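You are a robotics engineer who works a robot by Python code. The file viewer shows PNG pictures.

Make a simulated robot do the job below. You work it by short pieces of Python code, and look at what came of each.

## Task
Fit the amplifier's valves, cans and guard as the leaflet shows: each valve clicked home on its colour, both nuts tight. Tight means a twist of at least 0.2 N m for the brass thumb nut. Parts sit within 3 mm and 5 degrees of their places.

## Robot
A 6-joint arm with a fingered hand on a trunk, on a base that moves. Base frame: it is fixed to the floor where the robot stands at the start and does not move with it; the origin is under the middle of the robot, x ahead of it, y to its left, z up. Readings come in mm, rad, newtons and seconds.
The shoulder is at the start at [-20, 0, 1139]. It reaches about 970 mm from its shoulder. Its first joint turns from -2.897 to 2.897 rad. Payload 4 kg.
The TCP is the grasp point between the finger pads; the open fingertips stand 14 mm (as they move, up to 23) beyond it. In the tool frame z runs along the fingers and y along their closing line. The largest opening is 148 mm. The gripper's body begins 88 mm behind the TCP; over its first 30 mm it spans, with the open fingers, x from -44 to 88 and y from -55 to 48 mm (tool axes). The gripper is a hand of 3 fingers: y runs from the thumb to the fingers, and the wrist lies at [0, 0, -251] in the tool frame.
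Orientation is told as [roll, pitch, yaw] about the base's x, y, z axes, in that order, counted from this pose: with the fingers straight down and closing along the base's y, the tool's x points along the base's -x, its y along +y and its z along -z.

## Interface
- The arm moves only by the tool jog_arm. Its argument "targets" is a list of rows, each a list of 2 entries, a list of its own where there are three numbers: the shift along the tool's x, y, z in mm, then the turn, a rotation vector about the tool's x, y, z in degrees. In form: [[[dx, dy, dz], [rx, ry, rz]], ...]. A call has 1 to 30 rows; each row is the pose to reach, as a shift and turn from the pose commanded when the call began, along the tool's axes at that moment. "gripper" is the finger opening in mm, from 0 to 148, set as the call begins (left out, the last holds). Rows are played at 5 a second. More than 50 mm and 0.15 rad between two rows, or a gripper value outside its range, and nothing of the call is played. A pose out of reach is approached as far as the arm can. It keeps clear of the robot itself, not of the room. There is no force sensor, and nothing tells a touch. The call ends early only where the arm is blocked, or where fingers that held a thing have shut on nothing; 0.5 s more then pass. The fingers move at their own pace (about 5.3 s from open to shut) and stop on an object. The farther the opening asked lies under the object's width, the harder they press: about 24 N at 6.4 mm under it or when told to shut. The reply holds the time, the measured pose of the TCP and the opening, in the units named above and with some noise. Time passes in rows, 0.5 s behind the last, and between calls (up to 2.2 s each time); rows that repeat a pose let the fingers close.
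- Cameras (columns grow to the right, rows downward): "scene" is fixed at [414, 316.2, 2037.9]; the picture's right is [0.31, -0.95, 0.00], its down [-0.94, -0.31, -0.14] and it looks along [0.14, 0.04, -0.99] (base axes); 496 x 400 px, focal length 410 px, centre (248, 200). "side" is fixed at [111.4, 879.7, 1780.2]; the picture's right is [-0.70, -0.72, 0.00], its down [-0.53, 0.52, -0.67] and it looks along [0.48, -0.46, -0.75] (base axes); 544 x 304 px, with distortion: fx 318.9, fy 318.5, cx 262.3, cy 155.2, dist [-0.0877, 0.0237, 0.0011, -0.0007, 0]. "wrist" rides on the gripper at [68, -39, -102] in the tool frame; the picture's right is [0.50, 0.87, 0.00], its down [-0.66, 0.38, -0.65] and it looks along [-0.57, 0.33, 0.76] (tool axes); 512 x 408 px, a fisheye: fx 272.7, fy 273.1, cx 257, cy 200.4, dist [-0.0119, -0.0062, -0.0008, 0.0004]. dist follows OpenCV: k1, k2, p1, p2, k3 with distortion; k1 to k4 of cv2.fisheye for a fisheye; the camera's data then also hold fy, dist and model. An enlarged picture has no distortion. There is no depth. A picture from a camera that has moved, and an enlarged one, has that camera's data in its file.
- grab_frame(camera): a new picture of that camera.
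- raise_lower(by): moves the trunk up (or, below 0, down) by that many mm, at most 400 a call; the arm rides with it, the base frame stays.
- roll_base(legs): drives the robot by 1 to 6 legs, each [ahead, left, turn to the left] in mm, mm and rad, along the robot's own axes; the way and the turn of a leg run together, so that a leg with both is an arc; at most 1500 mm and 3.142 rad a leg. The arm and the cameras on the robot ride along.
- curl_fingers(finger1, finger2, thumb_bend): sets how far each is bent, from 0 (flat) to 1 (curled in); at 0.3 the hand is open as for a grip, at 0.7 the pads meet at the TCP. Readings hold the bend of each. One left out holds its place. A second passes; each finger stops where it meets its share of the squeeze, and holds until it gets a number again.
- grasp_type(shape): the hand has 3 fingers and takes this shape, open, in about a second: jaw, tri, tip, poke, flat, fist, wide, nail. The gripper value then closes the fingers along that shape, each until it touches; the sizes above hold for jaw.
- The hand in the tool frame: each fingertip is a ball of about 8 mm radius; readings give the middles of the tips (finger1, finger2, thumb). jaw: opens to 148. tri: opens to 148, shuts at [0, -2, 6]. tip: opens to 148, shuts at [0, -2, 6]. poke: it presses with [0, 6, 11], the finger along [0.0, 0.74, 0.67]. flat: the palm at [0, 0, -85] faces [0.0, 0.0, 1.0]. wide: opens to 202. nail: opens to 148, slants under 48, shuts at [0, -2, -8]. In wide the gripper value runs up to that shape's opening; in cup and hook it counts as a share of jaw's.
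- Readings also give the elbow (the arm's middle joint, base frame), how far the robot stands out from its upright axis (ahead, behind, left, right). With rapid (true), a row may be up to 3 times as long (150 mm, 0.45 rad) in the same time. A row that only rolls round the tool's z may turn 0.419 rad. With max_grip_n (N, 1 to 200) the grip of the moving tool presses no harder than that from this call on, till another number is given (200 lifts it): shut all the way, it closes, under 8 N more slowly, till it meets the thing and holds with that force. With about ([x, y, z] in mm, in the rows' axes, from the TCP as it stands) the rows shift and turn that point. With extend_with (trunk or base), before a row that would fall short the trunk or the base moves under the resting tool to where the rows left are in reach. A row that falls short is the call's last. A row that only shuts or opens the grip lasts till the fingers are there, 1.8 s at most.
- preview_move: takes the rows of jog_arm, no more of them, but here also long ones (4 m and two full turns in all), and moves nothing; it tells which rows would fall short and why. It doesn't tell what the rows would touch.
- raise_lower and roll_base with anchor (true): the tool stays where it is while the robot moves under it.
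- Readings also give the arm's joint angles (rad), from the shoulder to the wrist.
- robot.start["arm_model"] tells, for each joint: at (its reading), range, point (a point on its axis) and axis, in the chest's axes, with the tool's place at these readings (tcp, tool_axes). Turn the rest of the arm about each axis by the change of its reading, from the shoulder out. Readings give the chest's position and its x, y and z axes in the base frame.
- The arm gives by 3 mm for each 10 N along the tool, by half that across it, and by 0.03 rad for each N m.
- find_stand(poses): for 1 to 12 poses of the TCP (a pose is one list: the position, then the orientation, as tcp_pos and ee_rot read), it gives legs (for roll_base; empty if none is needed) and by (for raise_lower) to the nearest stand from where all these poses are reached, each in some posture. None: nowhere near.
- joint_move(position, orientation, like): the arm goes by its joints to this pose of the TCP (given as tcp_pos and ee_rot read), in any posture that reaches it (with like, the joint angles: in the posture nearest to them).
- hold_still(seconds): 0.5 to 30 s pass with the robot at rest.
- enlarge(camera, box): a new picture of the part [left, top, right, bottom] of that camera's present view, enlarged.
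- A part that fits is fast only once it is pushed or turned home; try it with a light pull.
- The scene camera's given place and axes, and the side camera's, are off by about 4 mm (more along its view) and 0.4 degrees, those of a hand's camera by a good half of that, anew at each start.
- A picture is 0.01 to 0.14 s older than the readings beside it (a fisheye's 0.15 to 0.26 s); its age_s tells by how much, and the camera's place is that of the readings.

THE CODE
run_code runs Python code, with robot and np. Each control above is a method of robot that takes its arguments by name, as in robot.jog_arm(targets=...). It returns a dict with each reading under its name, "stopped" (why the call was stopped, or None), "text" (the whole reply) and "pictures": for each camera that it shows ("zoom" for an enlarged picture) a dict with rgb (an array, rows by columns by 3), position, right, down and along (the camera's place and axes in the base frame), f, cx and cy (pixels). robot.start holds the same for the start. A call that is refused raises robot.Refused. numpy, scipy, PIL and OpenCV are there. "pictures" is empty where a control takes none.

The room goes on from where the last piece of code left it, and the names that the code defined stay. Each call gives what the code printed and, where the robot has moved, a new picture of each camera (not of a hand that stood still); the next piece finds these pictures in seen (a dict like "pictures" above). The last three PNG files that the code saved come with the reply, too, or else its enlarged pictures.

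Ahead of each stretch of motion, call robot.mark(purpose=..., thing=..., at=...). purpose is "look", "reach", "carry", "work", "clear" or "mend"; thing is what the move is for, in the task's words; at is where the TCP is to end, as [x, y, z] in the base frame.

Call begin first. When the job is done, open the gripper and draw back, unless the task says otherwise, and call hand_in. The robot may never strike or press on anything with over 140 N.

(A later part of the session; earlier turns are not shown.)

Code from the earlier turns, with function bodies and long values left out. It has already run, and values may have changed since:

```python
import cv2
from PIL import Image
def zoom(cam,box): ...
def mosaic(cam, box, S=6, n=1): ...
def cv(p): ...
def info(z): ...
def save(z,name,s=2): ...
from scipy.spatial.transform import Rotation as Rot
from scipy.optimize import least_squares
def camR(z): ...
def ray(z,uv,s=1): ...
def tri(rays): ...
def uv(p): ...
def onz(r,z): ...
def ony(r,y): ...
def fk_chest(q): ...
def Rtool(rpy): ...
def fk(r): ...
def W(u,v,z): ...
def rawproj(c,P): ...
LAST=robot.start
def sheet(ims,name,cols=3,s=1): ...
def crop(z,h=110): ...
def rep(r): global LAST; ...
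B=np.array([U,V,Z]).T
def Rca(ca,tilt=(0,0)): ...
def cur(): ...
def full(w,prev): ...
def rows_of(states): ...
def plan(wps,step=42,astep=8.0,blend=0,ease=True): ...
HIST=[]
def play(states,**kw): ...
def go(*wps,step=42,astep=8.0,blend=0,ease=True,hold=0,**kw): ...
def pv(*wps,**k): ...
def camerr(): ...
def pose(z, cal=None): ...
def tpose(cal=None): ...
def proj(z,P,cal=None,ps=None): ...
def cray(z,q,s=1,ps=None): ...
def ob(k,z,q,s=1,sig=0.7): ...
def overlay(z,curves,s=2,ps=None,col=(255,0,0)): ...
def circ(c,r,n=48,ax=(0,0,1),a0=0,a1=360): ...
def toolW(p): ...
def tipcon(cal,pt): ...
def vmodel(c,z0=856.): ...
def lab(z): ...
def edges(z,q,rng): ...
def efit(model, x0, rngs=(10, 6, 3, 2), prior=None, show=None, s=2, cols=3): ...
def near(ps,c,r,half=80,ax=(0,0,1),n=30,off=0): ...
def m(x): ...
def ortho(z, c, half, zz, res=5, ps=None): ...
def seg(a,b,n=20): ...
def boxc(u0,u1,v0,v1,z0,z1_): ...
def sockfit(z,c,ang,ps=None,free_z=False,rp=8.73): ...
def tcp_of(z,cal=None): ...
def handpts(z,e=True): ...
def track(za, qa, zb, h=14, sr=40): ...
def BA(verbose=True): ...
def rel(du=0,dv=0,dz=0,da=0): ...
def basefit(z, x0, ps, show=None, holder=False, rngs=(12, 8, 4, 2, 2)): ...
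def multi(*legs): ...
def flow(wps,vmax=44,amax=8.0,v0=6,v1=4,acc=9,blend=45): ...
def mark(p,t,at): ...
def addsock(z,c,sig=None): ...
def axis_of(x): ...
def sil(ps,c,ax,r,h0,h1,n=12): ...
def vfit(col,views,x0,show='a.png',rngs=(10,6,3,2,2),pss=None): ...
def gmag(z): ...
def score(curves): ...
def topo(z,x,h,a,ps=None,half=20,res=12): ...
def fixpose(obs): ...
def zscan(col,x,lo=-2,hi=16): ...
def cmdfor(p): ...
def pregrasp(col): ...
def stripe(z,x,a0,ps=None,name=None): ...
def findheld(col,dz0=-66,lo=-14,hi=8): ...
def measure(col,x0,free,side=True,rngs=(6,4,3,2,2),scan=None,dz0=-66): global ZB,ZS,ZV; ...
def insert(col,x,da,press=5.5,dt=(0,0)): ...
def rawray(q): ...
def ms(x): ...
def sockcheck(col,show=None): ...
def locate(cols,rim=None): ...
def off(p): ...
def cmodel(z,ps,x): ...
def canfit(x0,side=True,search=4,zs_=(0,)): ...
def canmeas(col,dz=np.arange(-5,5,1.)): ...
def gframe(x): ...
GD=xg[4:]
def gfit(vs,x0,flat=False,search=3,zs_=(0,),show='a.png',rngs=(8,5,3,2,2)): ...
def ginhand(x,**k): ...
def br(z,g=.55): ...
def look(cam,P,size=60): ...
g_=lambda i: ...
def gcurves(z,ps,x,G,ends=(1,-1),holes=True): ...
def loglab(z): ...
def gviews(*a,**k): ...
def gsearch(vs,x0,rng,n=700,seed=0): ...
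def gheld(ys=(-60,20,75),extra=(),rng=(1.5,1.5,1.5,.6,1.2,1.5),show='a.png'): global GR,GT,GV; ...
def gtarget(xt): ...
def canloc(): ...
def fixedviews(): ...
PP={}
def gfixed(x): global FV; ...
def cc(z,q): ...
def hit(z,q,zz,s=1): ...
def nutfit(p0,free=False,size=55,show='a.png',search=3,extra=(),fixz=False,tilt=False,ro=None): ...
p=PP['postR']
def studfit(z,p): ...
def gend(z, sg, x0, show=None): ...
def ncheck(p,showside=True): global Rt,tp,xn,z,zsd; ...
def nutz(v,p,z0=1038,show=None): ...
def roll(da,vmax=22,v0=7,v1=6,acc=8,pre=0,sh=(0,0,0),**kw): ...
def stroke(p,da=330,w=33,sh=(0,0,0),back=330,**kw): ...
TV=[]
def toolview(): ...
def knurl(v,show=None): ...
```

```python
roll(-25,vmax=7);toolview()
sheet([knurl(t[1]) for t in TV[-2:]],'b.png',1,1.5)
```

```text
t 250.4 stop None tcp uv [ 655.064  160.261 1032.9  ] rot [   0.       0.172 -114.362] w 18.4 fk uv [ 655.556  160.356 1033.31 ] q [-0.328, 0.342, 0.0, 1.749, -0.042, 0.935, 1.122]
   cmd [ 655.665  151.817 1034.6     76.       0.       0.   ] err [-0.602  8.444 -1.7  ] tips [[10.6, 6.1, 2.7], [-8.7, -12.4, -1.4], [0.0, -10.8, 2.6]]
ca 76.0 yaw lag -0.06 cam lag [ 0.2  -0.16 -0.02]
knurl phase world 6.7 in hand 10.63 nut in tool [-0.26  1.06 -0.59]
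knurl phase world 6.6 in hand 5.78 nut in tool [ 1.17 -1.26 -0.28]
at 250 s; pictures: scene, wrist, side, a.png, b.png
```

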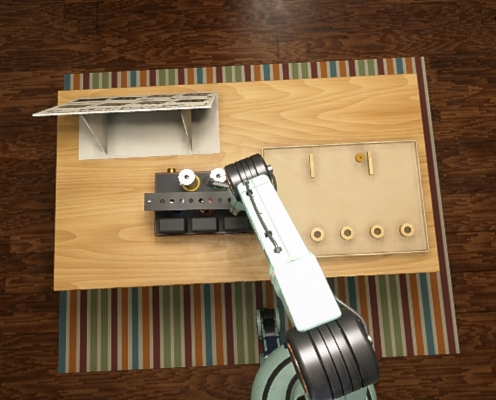

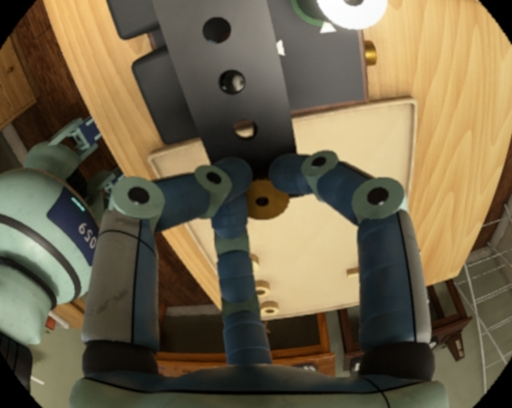

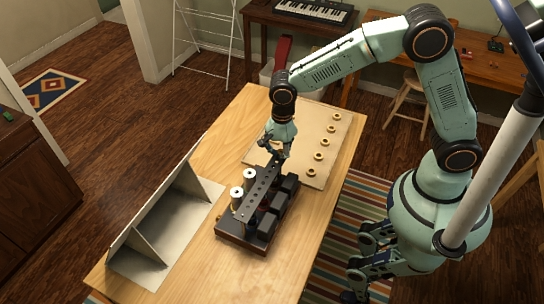

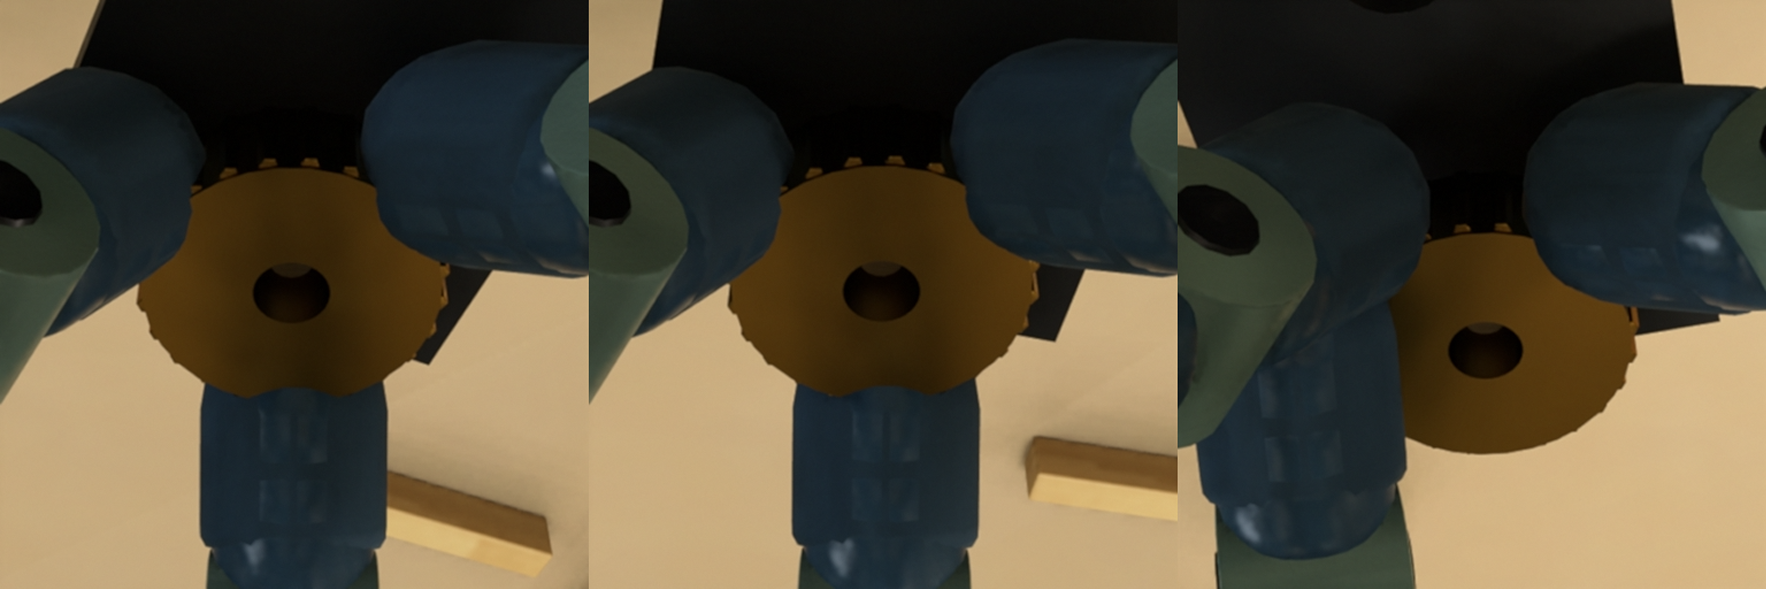

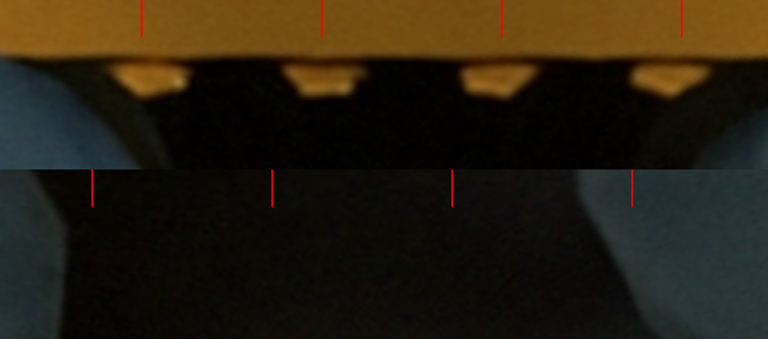

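```python
print(LAST['text'])
mark('mend','brass thumb nut',cur())
play([cur()],gripper=36)
toolview();sheet([knurl(t[1]) for t in (TV[-3],TV[-1])],'b.png',1,1.5)
nutz(look('side',W(p[0],p[1],1036),60),p,1036)
pl=PP['postL'];print(pl[:2],studfit(look('side',W(pl[0],pl[1],1030),60),pl),studfit(look('scene',W(pl[0],pl[1],1030),60),pl))
```

```text
time: 250.4
tcp_pos: [562.7, 371.7, 1032.9]
ee_rot: [0.0, 0.003, -1.996]
width: 18.4
shape: jaw
bend: [0.69, 0.74, 0.66]
fingertips: [[10.6, 6.1, 2.7], [-8.7, -12.4, -1.4], [0.0, -10.8, 2.6]]
joint angles: [-0.328, 0.342, 0.0, 1.749, -0.042, 0.935, 1.122]
elbow: [331.6, 176.7, 1458.8]
joints allow a turn about the tool's z of: [1.92, -4.014]
trunk travel left (down, up): [-287.0, 30.0]
robot x, y, heading: [189.0, 67.3, 0.347]
stands out: [514.0, 268.0, 338.0, 260.0]
chest position: [141.1, 52.9, 1141.7]
chest axes: [[0.9335, 0.3388, -0.1178], [-0.3414, 0.9399, -0.0025], [0.1098, 0.0425, 0.993]]
t 251.7 stop None tcp uv [ 655.628  151.455 1034.3  ] rot [   0.286    0.286 -114.362] w 38.4 fk uv [ 655.949  152.811 1034.784] q [-0.319, 0.34, 0.0, 1.751, -0.047, 0.935, 1.119]
   cmd [ 655.665  151.817 1034.6     76.       0.       0.   ] err [-0.037 -0.362 -0.3  ] tips [[22.4, 13.2, 5.7], [-24.7, 15.0, 6.2], [-0.6, -26.1, 6.2]]
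ca 76.0 yaw lag -0.06 cam lag [-0.09 -0.29 -0.07]
knurl phase world 6.7 in hand 10.63 nut in tool [-0.26  1.06 -0.59]
knurl phase world 12.05 in hand 11.29 nut in tool [-1.91 -1.12  0.33]
fit [1035.18   -0.16] sd [0.07 0.05] med 0.43 n 95
fit [654.39 408.31] sd [0.06 0.07] med 0.44 n 48
fit [654.35 408.24] sd [0.04 0.05] med 0.05 n 45
[654.343 408.319] [654.387 408.306] [654.346 408.237]
at 252 s; pictures: scene, wrist, side, a.png, b.png, c.png
```

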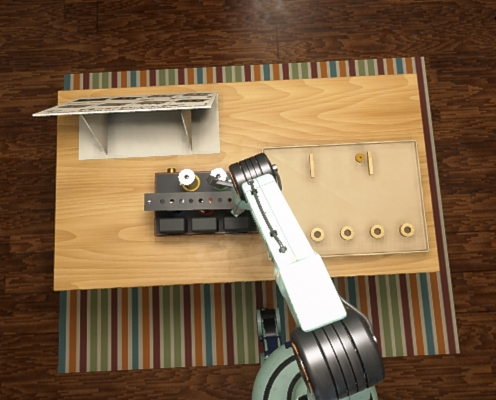

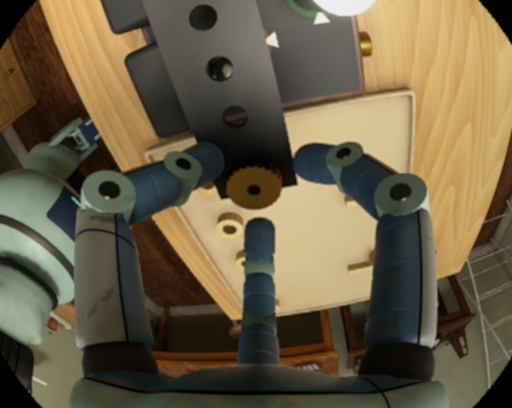

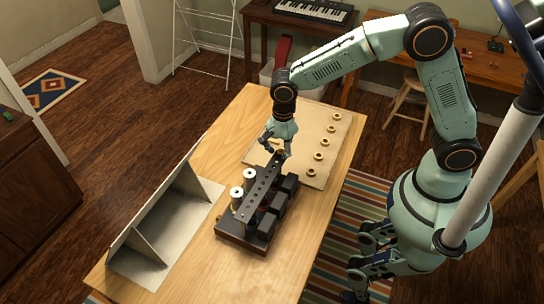

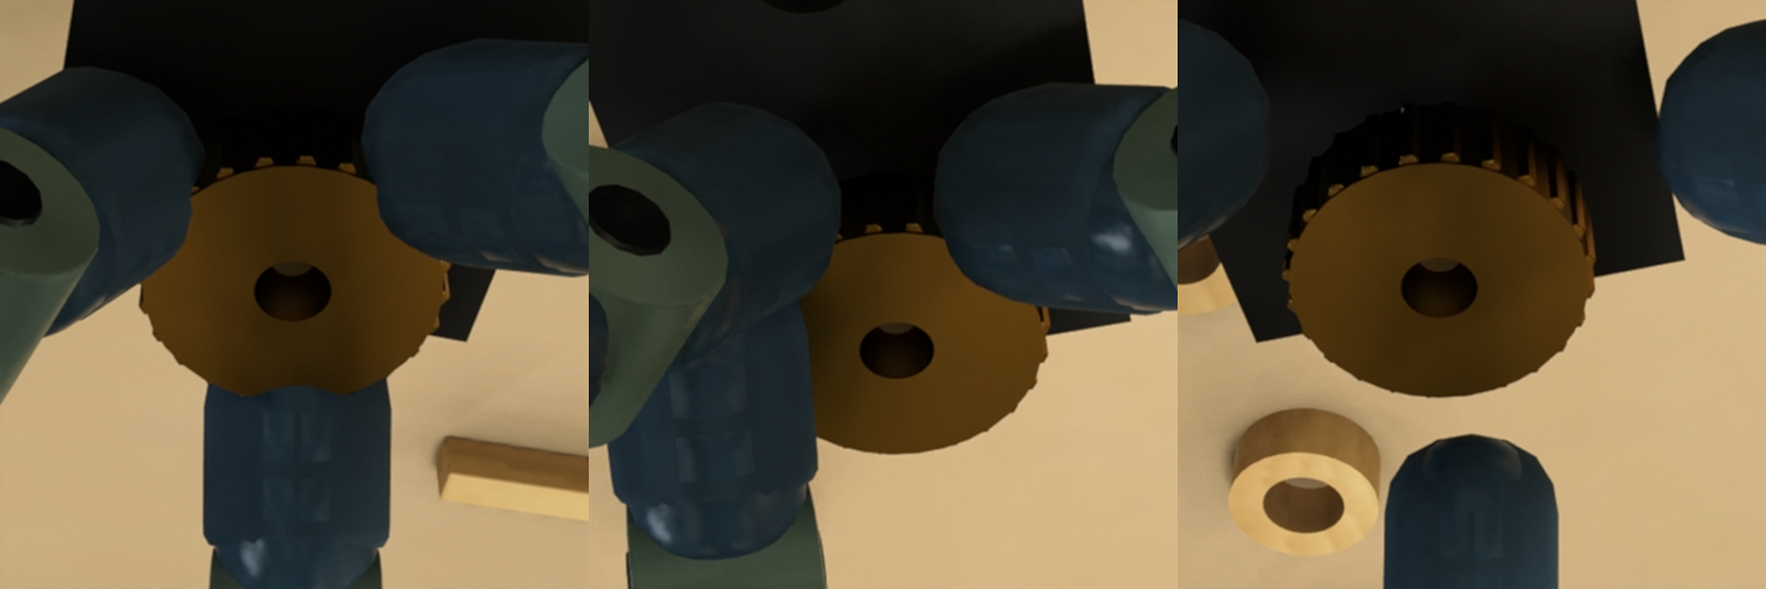

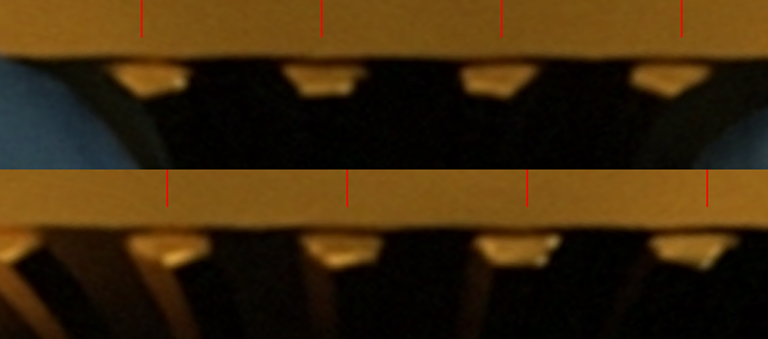

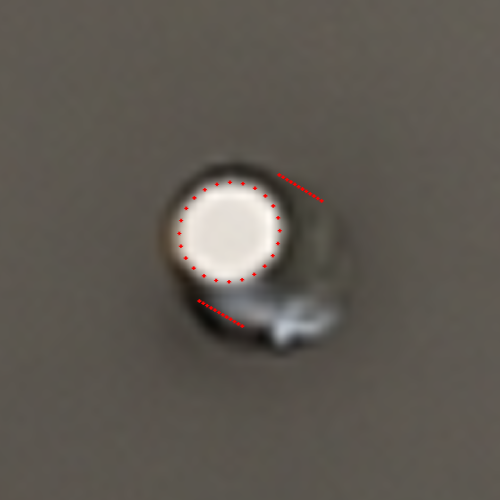

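```python
xf=gfixed(np.array([653.6,279.9,1021.2,0,0,0]))
XG=xf.copy();XG[4:]=0;XG[2]=1021.2
def gedges(sg,ps,L=60):
    R=gframe(XG);o=[]
    for a,b,nrm in(([-21,142*sg],[21,142*sg],[0,sg]),([22,141*sg],[22,(142-L)*sg],[1,0]),([-22,141*sg],[-22,(142-L)*sg],[-1,0])):
        A_=XG[:3]+R@[*a,0];zz=-4.8 if (ps[0]-A_)[:2]@np.array(nrm)>0 else 0
        o.append(seg(XG[:3]+R@[*a,zz],XG[:3]+R@[*b,zz],int(np.hypot(a[0]-b[0],a[1]-b[1])*1.5)))
    return o
def handpose(v,p,sg,zn=1035.16,show=None):
    p0,R0=pose(v);tp,Rt=tcp_of(v);c=np.array([p[0],p[1],zn])
    def ps(x): D=Rot.from_rotvec(np.radians(x[3:])).as_matrix();return (tp+x[:3]+D@(p0-tp),D@R0)
    m0=lambda x:[(v,circ(c,r,n),ps(x)) for r,n in((3.3,40),(13.0,90))]
    b=max((score(m0(np.array([a,b,0,0,0,0]))),a,b) for a in np.arange(-3,3.1,.3) for b in np.arange(-3,3.1,.3));x0=np.array([b[1],b[2],0,0,0,0])
    E=[];g=v['rgb'].astype(float)
    for P in gedges(sg,ps(x0)):
        q=proj(v,P,ps=ps(x0));t=q[-1]-q[0];t/=np.linalg.norm(t);nn=np.array([-t[1],t[0]]);ok=(q>12).all(1)&(q<500).all(1)
        f=lambda qq:g[np.clip(qq[:,1].astype(int),0,511),np.clip(qq[:,0].astype(int),0,511)]
        A_,B_=f(q+9*nn),f(q-9*nn);ok&=(np.maximum(A_[:,0],B_[:,0])>130)&(np.minimum(A_.max(1),B_.max(1))<50)
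        if ok.sum()>3: E.append(P[ok])
    x=efit(lambda x:m0(x)+[(v,P,ps(x)) for P in E],x0,rngs=(8,6,4,3,2),prior=lambda x:x[3:5]/.1,show=show)
    return x,Rot.from_rotvec(np.radians(x[3:])).as_matrix()@Rt,tp+x[:3]
ims=[]
for ca,v,yl in TV:
    x_,R_,t_=handpose(v,p,-1,show='c.png');ims.append(np.array(Image.open('c.png')))
    print('   ca',ca,'true rot err',np.degrees(Rot.from_matrix(R_@(B.T@Rca(ca)).T).as_rotvec()).round(2),'axis',(t_+R_@[-1.04,.6,0]).round(2))
sheet(ims,'b.png',3,1)
print([(h[0],round(h[2]['tcp_pos'][2]-h[1][2],1)) for h in HIST if abs(h[2]['tcp_pos'][2]-h[1][2])>2.5 and h[0]<130])
```

```text
fit [ 654.02  281.15 1021.19   -0.21   -0.01   -0.44] sd [0.03 0.02 0.06 0.01 0.03 0.13] med 0.5 n 696
postL hole bottom - stud top [  0.18   0.83 -13.88]
postR hole bottom - stud top [ -0.68   0.76 -14.06]
fit [-1.46 -0.21 -0.98  0.01 -0.04  3.31] sd [0.12 0.11 0.22 0.1  0.13 1.87] med 0.24 n 107
   ca 215.0 true rot err [-0.12 -0.05  3.26] axis [ 655.19  151.56 1034.53]
fit [-1.02 -0.07  0.14 -0.02 -0.29  2.12] sd [0.21 0.06 0.26 0.1  0.22 0.41] med 0.2 n 125
   ca 163.0 true rot err [-0.03  0.09  2.  ] axis [ 654.26  151.38 1034.34]
fit [-1.17  0.74 -0.64  0.    0.15  2.47] sd [0.05 0.11 0.15 0.09 0.09 0.29] med 0.26 n 130
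   ca 111.0 true rot err [-0.23  0.08  2.43] axis [ 653.83  151.67 1034.3 ]
fit [-0.34  0.51 -1.   -0.05 -0.03  1.58] sd [0.04 0.15 0.19 0.15 0.09 0.21] med 0.29 n 132
   ca 101.0 true rot err [0.11 0.04 1.82] axis [ 653.58  151.84 1034.67]
fit [-0.7  -0.83  1.44  0.03  0.01  0.8 ] sd [0.03 0.15 0.18 0.08 0.1  0.15] med 0.19 n 109
   ca 76.0 true rot err [ 0.23 -0.15  0.78] axis [ 653.57  158.99 1034.53]
fit [-0.37  1.29 -1.18 -0.01  0.06 -0.12] sd [0.02 0.07 0.09 0.07 0.08 0.09] med 0.21 n 179
   ca 76.0 true rot err [-0.09 -0.23 -0.19] axis [ 656.14  151.91 1035.64]
[(19.8, np.float64(6.8)), (33.0, np.float64(4.1)), (46.9, np.float64(7.0)), (61.4, np.float64(4.1)), (77.0, np.float64(3.5)), (77.8, np.float64(-2.5)), (94.0, np.float64(4.1)), (107.9, np.float64(4.1)), (115.1, np.float64(2.8)), (117.2, np.float64(4.3)), (124.7, np.float64(5.4)), (125.8, np.float64(4.1))]
at 252 s; pictures: a.png, c.png, b.png
```

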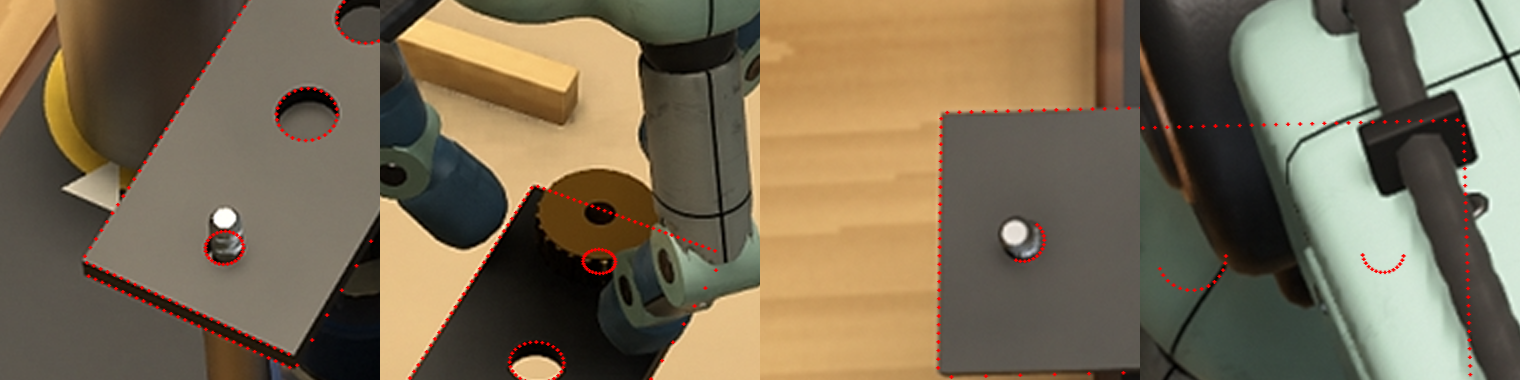

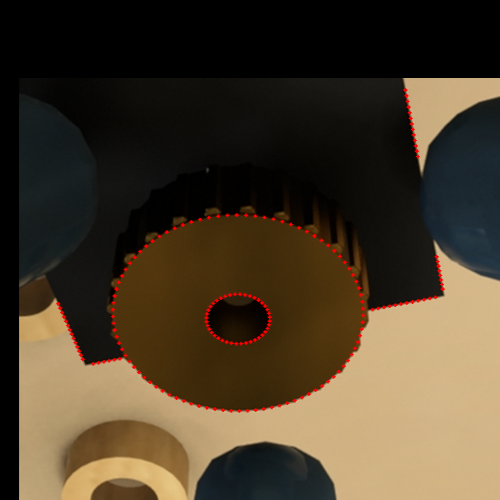

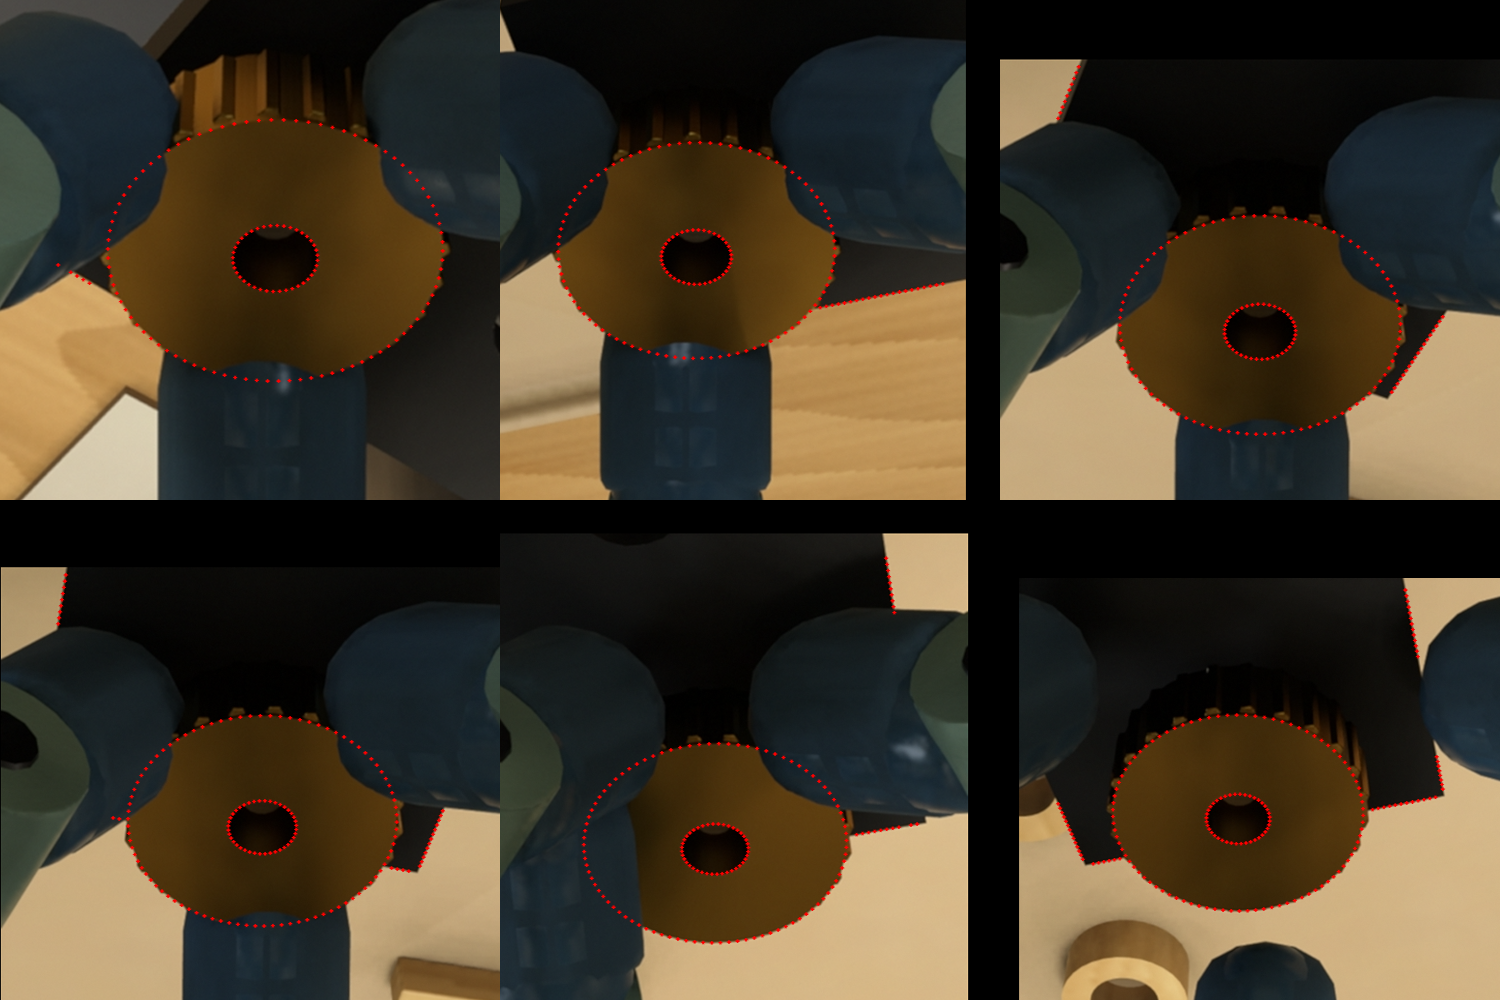

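```python
import io,contextlib
TQ=[]
def twist(p,sg,ys=None,show=True):
    ys=ys or (sg*120,sg*75,sg*35);s=cur()
    with contextlib.redirect_stdout(io.StringIO()) as f:
        vs=gviews(XG,ys=ys);xx=gsearch(vs,XG.copy(),np.array([3,3,1.5,.8,.4,.4]));xx=gfit(vs,xx,search=0,show='c.png' if show else None,rngs=(5,4,3,2,2))
    print(f.getvalue().strip().split('\n')[-1])
    D=gframe(XG)@gframe(xx).T;tp,Rt=tcp_of(vs[0]);tp=XG[:3]+D@(tp-xx[:3]);Rt=D@Rt
    e=np.degrees(Rot.from_matrix(Rt@(B.T@Rca(s[3])).T).as_rotvec());ax=tp+Rt@[-1.04,.6,0]
    print('ca',s[3],'TRUE rot err',e.round(3),'axis-cmd',(ax-s[:3]).round(2),'axis-stud',(ax[:2]-p[:2]).round(2))
    toolview();knurl(TV[-1][1]);TQ.append((LAST['time'],s,e,ax,vs,LAST['pictures'].get('wrist')))
twist(p,-1,show=False)
s=cur();mark('work','brass thumb nut',(654.3,152.3,1034.6))
s2=s+[-1.4,.5,0,0,0,0]
play([s2,s2,s2,s2],gripper=0)
twist(p,-1)
```

```text
fit [ 654.3   279.95 1022.87   -0.22    0.29   -0.11] sd [0.05 0.04 0.18 0.04 0.1  0.23] med 0.45 n 538
ca 76.0 TRUE rot err [-0.377 -0.186 -0.062] axis-cmd [0.61 0.08 1.2 ] axis-stud [ 2.01 -0.49]
ca 76.0 yaw lag -0.06 cam lag [-0.09 -0.29 -0.07]
knurl phase world 12.05 in hand 11.29 nut in tool [-1.91 -1.12  0.32]
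t 253.0 stop None tcp uv [ 654.99  152.64 1033.4 ] rot [   0.172    0.    -114.362] w 21.1 fk uv [ 655.655  153.883 1034.9  ] q [-0.321, 0.339, 0.0, 1.752, -0.047, 0.934, 1.121]
   cmd [ 654.265  152.317 1034.6     76.       0.       0.   ] err [ 0.725  0.323 -1.2  ] tips [[14.5, 9.2, 4.8], [-16.0, 8.8, 4.7], [0.1, -17.4, 4.9]]
fit [ 654.81  280.97 1021.65   -0.33    0.38   -0.21] sd [0.05 0.04 0.18 0.04 0.11 0.3 ] med 0.45 n 532
ca 76.0 TRUE rot err [-0.319  0.038  0.015] axis-cmd [0.54 0.88 0.76] axis-stud [0.54 0.81]
ca 76.0 yaw lag -0.06 cam lag [ 0.06 -0.17 -0.1 ]
knurl phase world 11.61 in hand 10.88 nut in tool [-1.91  0.89  0.18]
at 253 s; pictures: scene, wrist, side, c.png, a.png
```

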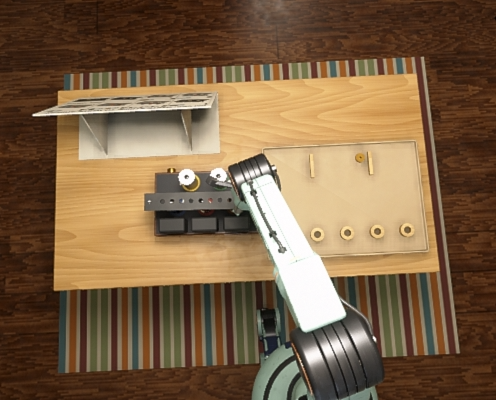

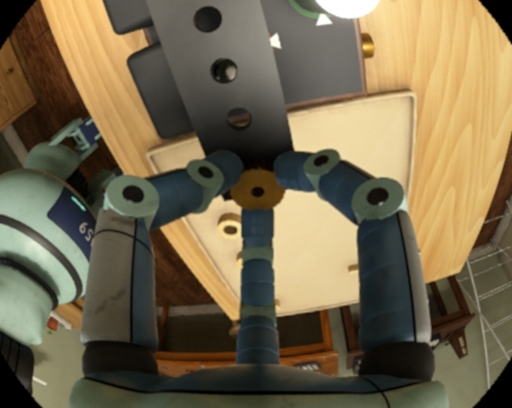

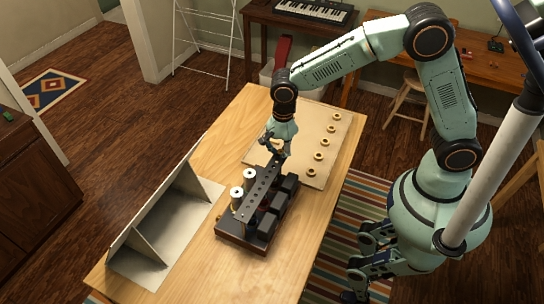

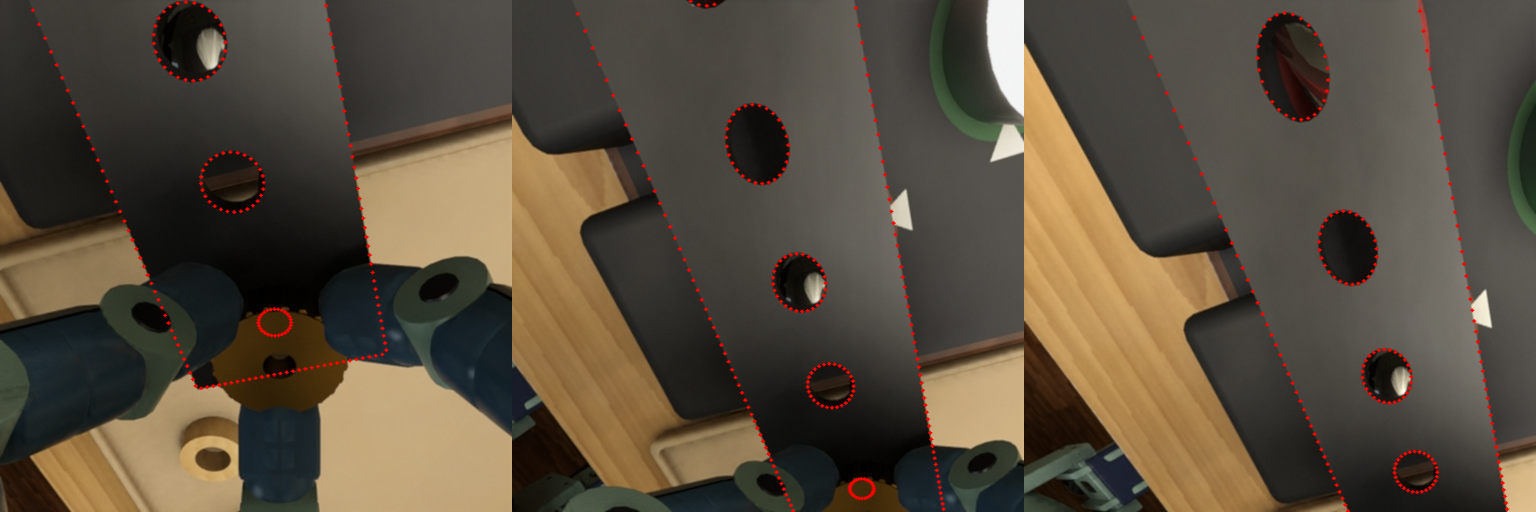

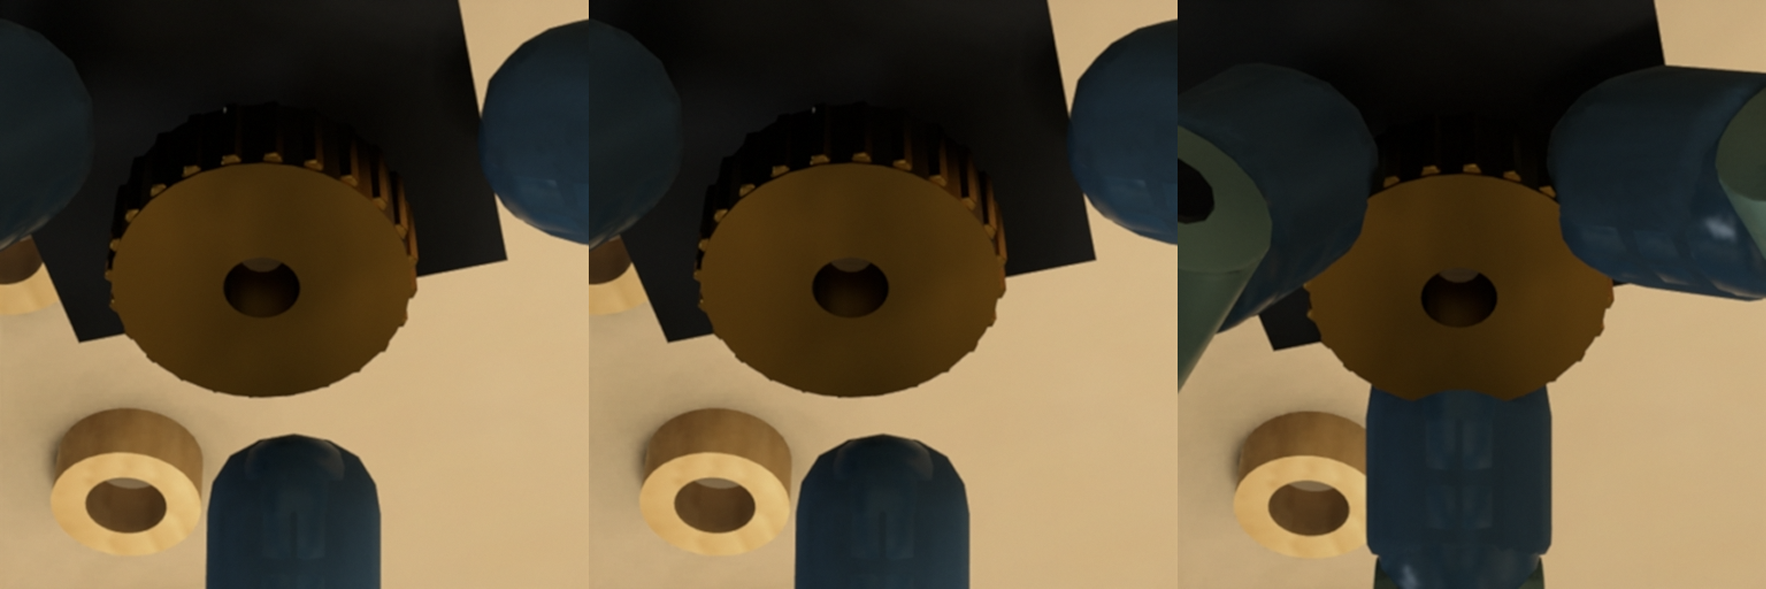

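```python
def nudge(da,hold=2,n=2,sh=(0,0,0),**kw):
    s=cur();st=[s+np.r_[sh,da,0,0]*(i+1)/n for i in range(n)];return play(st+[st[-1]]*hold,**kw)
nudge(-8);twist(p,-1,show=False)
```

```text
t 254.8 stop None tcp uv [ 654.634  152.236 1033.4  ] rot [   0.115    0.115 -122.097] w 21.2 fk uv [ 654.935  153.606 1034.411] q [-0.321, 0.339, 0.0, 1.754, -0.047, 0.934, 1.255]
   cmd [ 654.265  152.317 1034.6     68.       0.       0.   ] err [ 0.368 -0.081 -1.2  ] tips [[15.6, 7.6, 5.7], [-14.9, 10.4, 5.8], [0.1, -17.4, 4.9]]
fit [ 654.99  279.7  1020.73   -0.13    0.16    0.53] sd [0.1  0.03 0.27 0.06 0.15 0.29] med 0.47 n 476
ca 68.0 TRUE rot err [-0.16  -0.739  0.122] axis-cmd [0.07 0.72 0.82] axis-stud [0.07 0.66]
ca 68.0 yaw lag 0.2 cam lag [ 0.   -0.21  0.2 ]
knurl phase world 11.64 in hand 3.61 nut in tool [-1.5   0.98 -0.19]
at 255 s; pictures: scene, wrist, side, a.png
```

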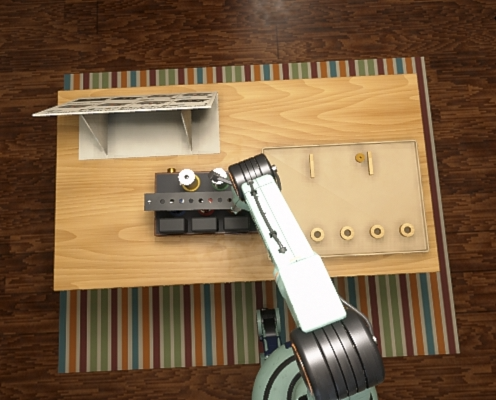

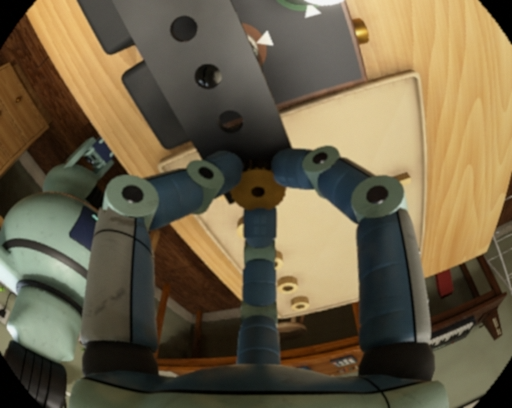

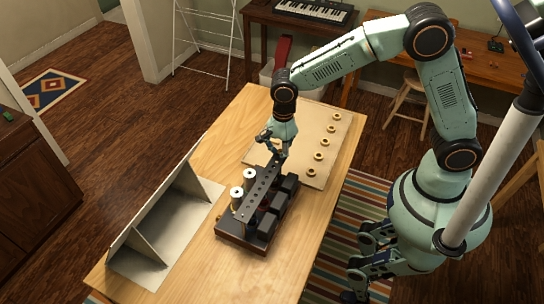

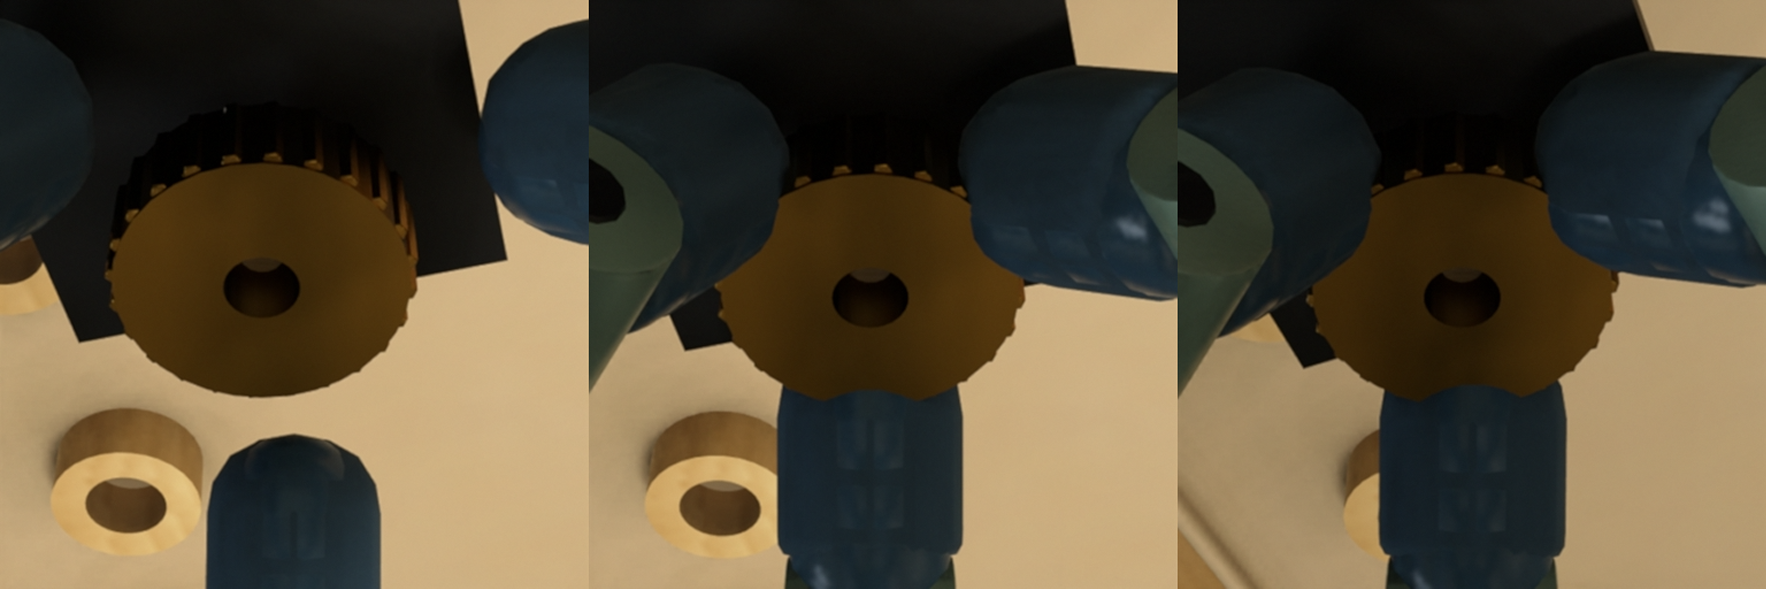

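```python
KF=np.array([[272.7,0,257],[0,273.1,200.4],[0,0,1]]);DF=np.array([-0.0119,-0.0062,-0.0008,0.0004])
def fproj(d):
    r=np.hypot(d[:,0],d[:,1]);th=np.arctan2(r,d[:,2]);td=th*(1+DF[0]*th**2+DF[1]*th**4+DF[2]*th**6+DF[3]*th**8)
    return d[:,:2]/(r[:,None]+1e-12)*td[:,None]*[272.7,273.1]+[257,200.4]
def fray(q):
    a=(q-[257,200.4])/[272.7,273.1];td=np.linalg.norm(a,axis=1);th=td.copy()
    for _ in range(8): th=td/(1+DF[0]*th**2+DF[1]*th**4+DF[2]*th**6+DF[3]*th**8)
    return np.c_[a/(td[:,None]+1e-12)*np.sin(th)[:,None],np.cos(th)]
def campose(s,x):
    mp,mr=tpose(None);Rt=Rot.from_rotvec(np.radians(x[3:])).as_matrix()@B.T@Rca(s[3],s[4:]);return s[:3]+x[:3]+Rt@(mp-[-1.04,.6,0]),Rt@mr
HM=np.zeros((408,512),np.uint8)
for poly in([(72,408),(75,240),(100,172),(180,150),(225,142),(300,140),(330,140),(405,175),(440,240),(445,408),(355,408),(352,220),(300,200),(280,215),(287,408),(232,408),(238,215),(215,205),(165,225),(160,408)],[(60,408),(70,355),(450,355),(460,408)]):
    cv2.fillPoly(HM,[np.array(poly)],255)
def depthpts(ps,q):
    d=fray(q)@ps[1].T;o=ps[0];P=np.full((len(q),3),np.nan);cl=np.full(len(q),-1)
    for c,(zz,u0,u1,v0,v1) in enumerate(((0,-3000,4000,-3000,3000),(858,440,1060,-420,720),(860.3,470,1030,-380,690),(900,530,765,100,450),(1021.2,629,679,135,425))):
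        H=o+d*((zz-o[2])/d[:,2])[:,None];k=(d[:,2]<-.2)&(H[:,0]>u0)&(H[:,0]<u1)&(H[:,1]>v0)&(H[:,1]<v1);P[k]=H[k];cl[k]=c
    return P,cl
def relpose(a,b,xa,show=None):
    sa,sb=a[1],b[1];A_,B_=a[5]['rgb'],b[5]['rgb'];pa=campose(sa,xa);x=xa.copy()
    def nrm(im):
        g=np.log(im.astype(np.float32).mean(2)+12);g=cv2.GaussianBlur(g,(0,0),.7)-cv2.GaussianBlur(g,(0,0),8);return np.clip(128+g*160,0,255).astype(np.uint8)
    gA,gB=nrm(A_),nrm(B_);yy,xx=np.mgrid[:408,:512];Q=np.c_[xx.ravel(),yy.ravel()].astype(float);P,cl=depthpts(pa,Q);P=np.nan_to_num(P)
    vig=(np.hypot(xx-257,yy-200)>272).astype(np.uint8)*255|HM;vig[:4]=vig[-4:]=255;vig[:,:4]=255;vig[:,-4:]=255
    for it in range(2):
        pb=campose(sb,x);m=fproj((P-pb[0])@pb[1]).reshape(408,512,2).astype(np.float32)
        w=cv2.remap(gB,m[...,0],m[...,1],cv2.INTER_CUBIC);bad=cv2.remap(vig,m[...,0],m[...,1],cv2.INTER_NEAREST,borderValue=255)|vig
        ok=(cv2.dilate(bad,np.ones((15,15),np.uint8))==0)&np.isin(cl.reshape(408,512),(0,2,4))
        f=cv2.goodFeaturesToTrack(gA,400,.01,5,mask=ok.astype(np.uint8),blockSize=7)
        g,st,_=cv2.calcOpticalFlowPyrLK(gA,w,f,None,winSize=(13,13),maxLevel=1);f=f[st[:,0]>0,0];g=g[st[:,0]>0,0]
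        Pf,c1=depthpts(pa,f.astype(float));Pg,c2=depthpts(pa,g.astype(float));k=c1==c2;Pf,Pg,f,c1=Pf[k],Pg[k],f[k],c1[k];qb=fproj((Pg-pb[0])@pb[1])
        def res(y): pp=campose(sb,y);return np.r_[(fproj((Pf-pp[0])@pp[1])-qb).ravel()/.15,(y-xa)[:3]/1.,(y-xa)[3:5]/.2]
        so=least_squares(res,x,loss='soft_l1');so=least_squares(res,so.x,loss='cauchy');x=so.x
    e=np.linalg.norm(so.fun[:-5].reshape(-1,2),axis=1)*.15
    print('ca',sb[3],'pose err',x.round(3),'sd',np.sqrt(np.diag(np.linalg.pinv(so.jac.T@so.jac))).round(3),'inl',[(int((e[c1==c]<.3).sum()),int((c1==c).sum())) for c in(0,2,4)])
    if show:
        im=cv2.resize(A_,None,fx=2,fy=2)
        for q,ee,c in zip(f,e,c1): cv2.circle(im,(int(q[0]*2),int(q[1]*2)),3,[(0,255,0),0,(0,255,255),0,(255,255,0)][c] if ee<.3 else (255,0,0),-1)
        save(im,show,1)
    return x
x0=np.array([.5,.8,.7,0,0,0.])
relpose(TQ[1],TQ[0],x0);relpose(TQ[1],TQ[2],x0,'a.png')
```

```text
Traceback (most recent call last):
  File "code131", line 42, in <module>
    relpose(TQ[1],TQ[0],x0);relpose(TQ[1],TQ[2],x0,'a.png')
    ~~~~~~~^^^^^^^^^^^^^^^^
  File "code131", line 20, in relpose
    sa,sb=a[1],b[1];A_,B_=a[5]['rgb'],b[5]['rgb'];pa=campose(sa,xa);x=xa.copy()
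                          ~~~~^^^^^^^
TypeError: 'NoneType' object is not subscriptable
at 255 s; pictures: none, as the robot has not moved
```

```python
def wpic(): return robot.grab_frame(camera='wrist')['pictures']['wrist']
TQ[-1]=TQ[-1][:5]+(wpic(),)
def yawfit(t,sg,tilt=(-.2,-.1),zax=None):
    s,vs=t[1],t[4];tp,Rt=tcp_of(vs[0]);Rc=B.T@Rca(s[3]);ax0=tp+Rt@[-1.04,.6,0]
    def pss(x):
        D=Rot.from_rotvec(np.radians(x[3:])).as_matrix()@Rc@Rt.T
        return [(s[:3]+x[:3]+D@(pose(v)[0]-ax0),D@pose(v)[1]) for v in vs]
    x0=np.r_[t[3]-s[:3],tilt,t[2][2]];L=[]
    for i,(v,ps) in enumerate(zip(vs,pss(x0))):
        for _,P,_ in gcurves(v,ps,XG,GD):
            q=proj(v,P,ps=ps);k=(q>5).all(1)&(q<507).all(1)&(((P-ps[0])@ps[1])[:,2]>5)
            pc=campose(s,x0);qf=fproj((P-pc[0])@pc[1]).round().astype(int);k&=HM[np.clip(qf[:,1],0,407),np.clip(qf[:,0],0,511)]==0
            if k.sum()>3: L.append((i,P[k]))
    def mm(x): pp=pss(x);return [(vs[i],P,pp[i]) for i,P in L]
    return efit(mm,x0,rngs=(6,4,3,2,2),prior=lambda x:(x[3:5]-tilt)/.03)
for t in TQ: yawfit(t,-1)
```

```text
fit [ 0.51  0.02  0.91 -0.2  -0.1  -0.15] sd [0.05 0.03 0.08 0.03 0.03 0.04] med 0.31 n 459
fit [ 0.48  0.83  0.63 -0.2  -0.1  -0.  ] sd [0.05 0.03 0.08 0.03 0.03 0.04] med 0.3 n 459
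fit [ 0.17  0.65  0.32 -0.2  -0.1   0.19] sd [0.07 0.03 0.1  0.03 0.03 0.04] med 0.44 n 408
at 255 s; pictures: none, as the robot has not moved
```

```python
def twist2(p,sg,xprev):
    s=cur();TQ.append((LAST['time'],s,None,None,None,wpic()))
    x_=relpose(TQ[-2],TQ[-1],xprev,'b.png');toolview();knurl(TV[-1][1]);return x_
XP=np.array([.17,.65,.32,-.2,-.1,.19])
nudge(-6);XP=twist2(p,-1,XP)
```

```text
t 255.7 stop None tcp uv [ 653.72   153.838 1035.4  ] rot [  -0.057    0.229 -127.655] w 21.6 fk uv [ 655.107  153.013 1034.375] q [-0.319, 0.339, 0.0, 1.754, -0.045, 0.934, 1.351]
   cmd [ 654.265  152.317 1034.6     62.       0.       0.   ] err [-0.545  1.521  0.8  ] tips [[15.3, 7.0, 4.5], [-13.9, 10.2, 4.5], [0.1, -17.4, 4.9]]
ca 62.0 pose err [-0.239  0.61   0.46  -0.161 -0.062  0.767] sd [0.064 0.031 0.139 0.013 0.009 0.013] inl [(37, 101), (5, 12), (7, 34)]
ca 62.0 yaw lag 0.65 cam lag [ 0.16 -0.13  0.54]
knurl phase world 10.88 in hand 8.5 nut in tool [-1.32  1.07 -0.09]
at 256 s; pictures: scene, wrist, side, b.png, a.png
```

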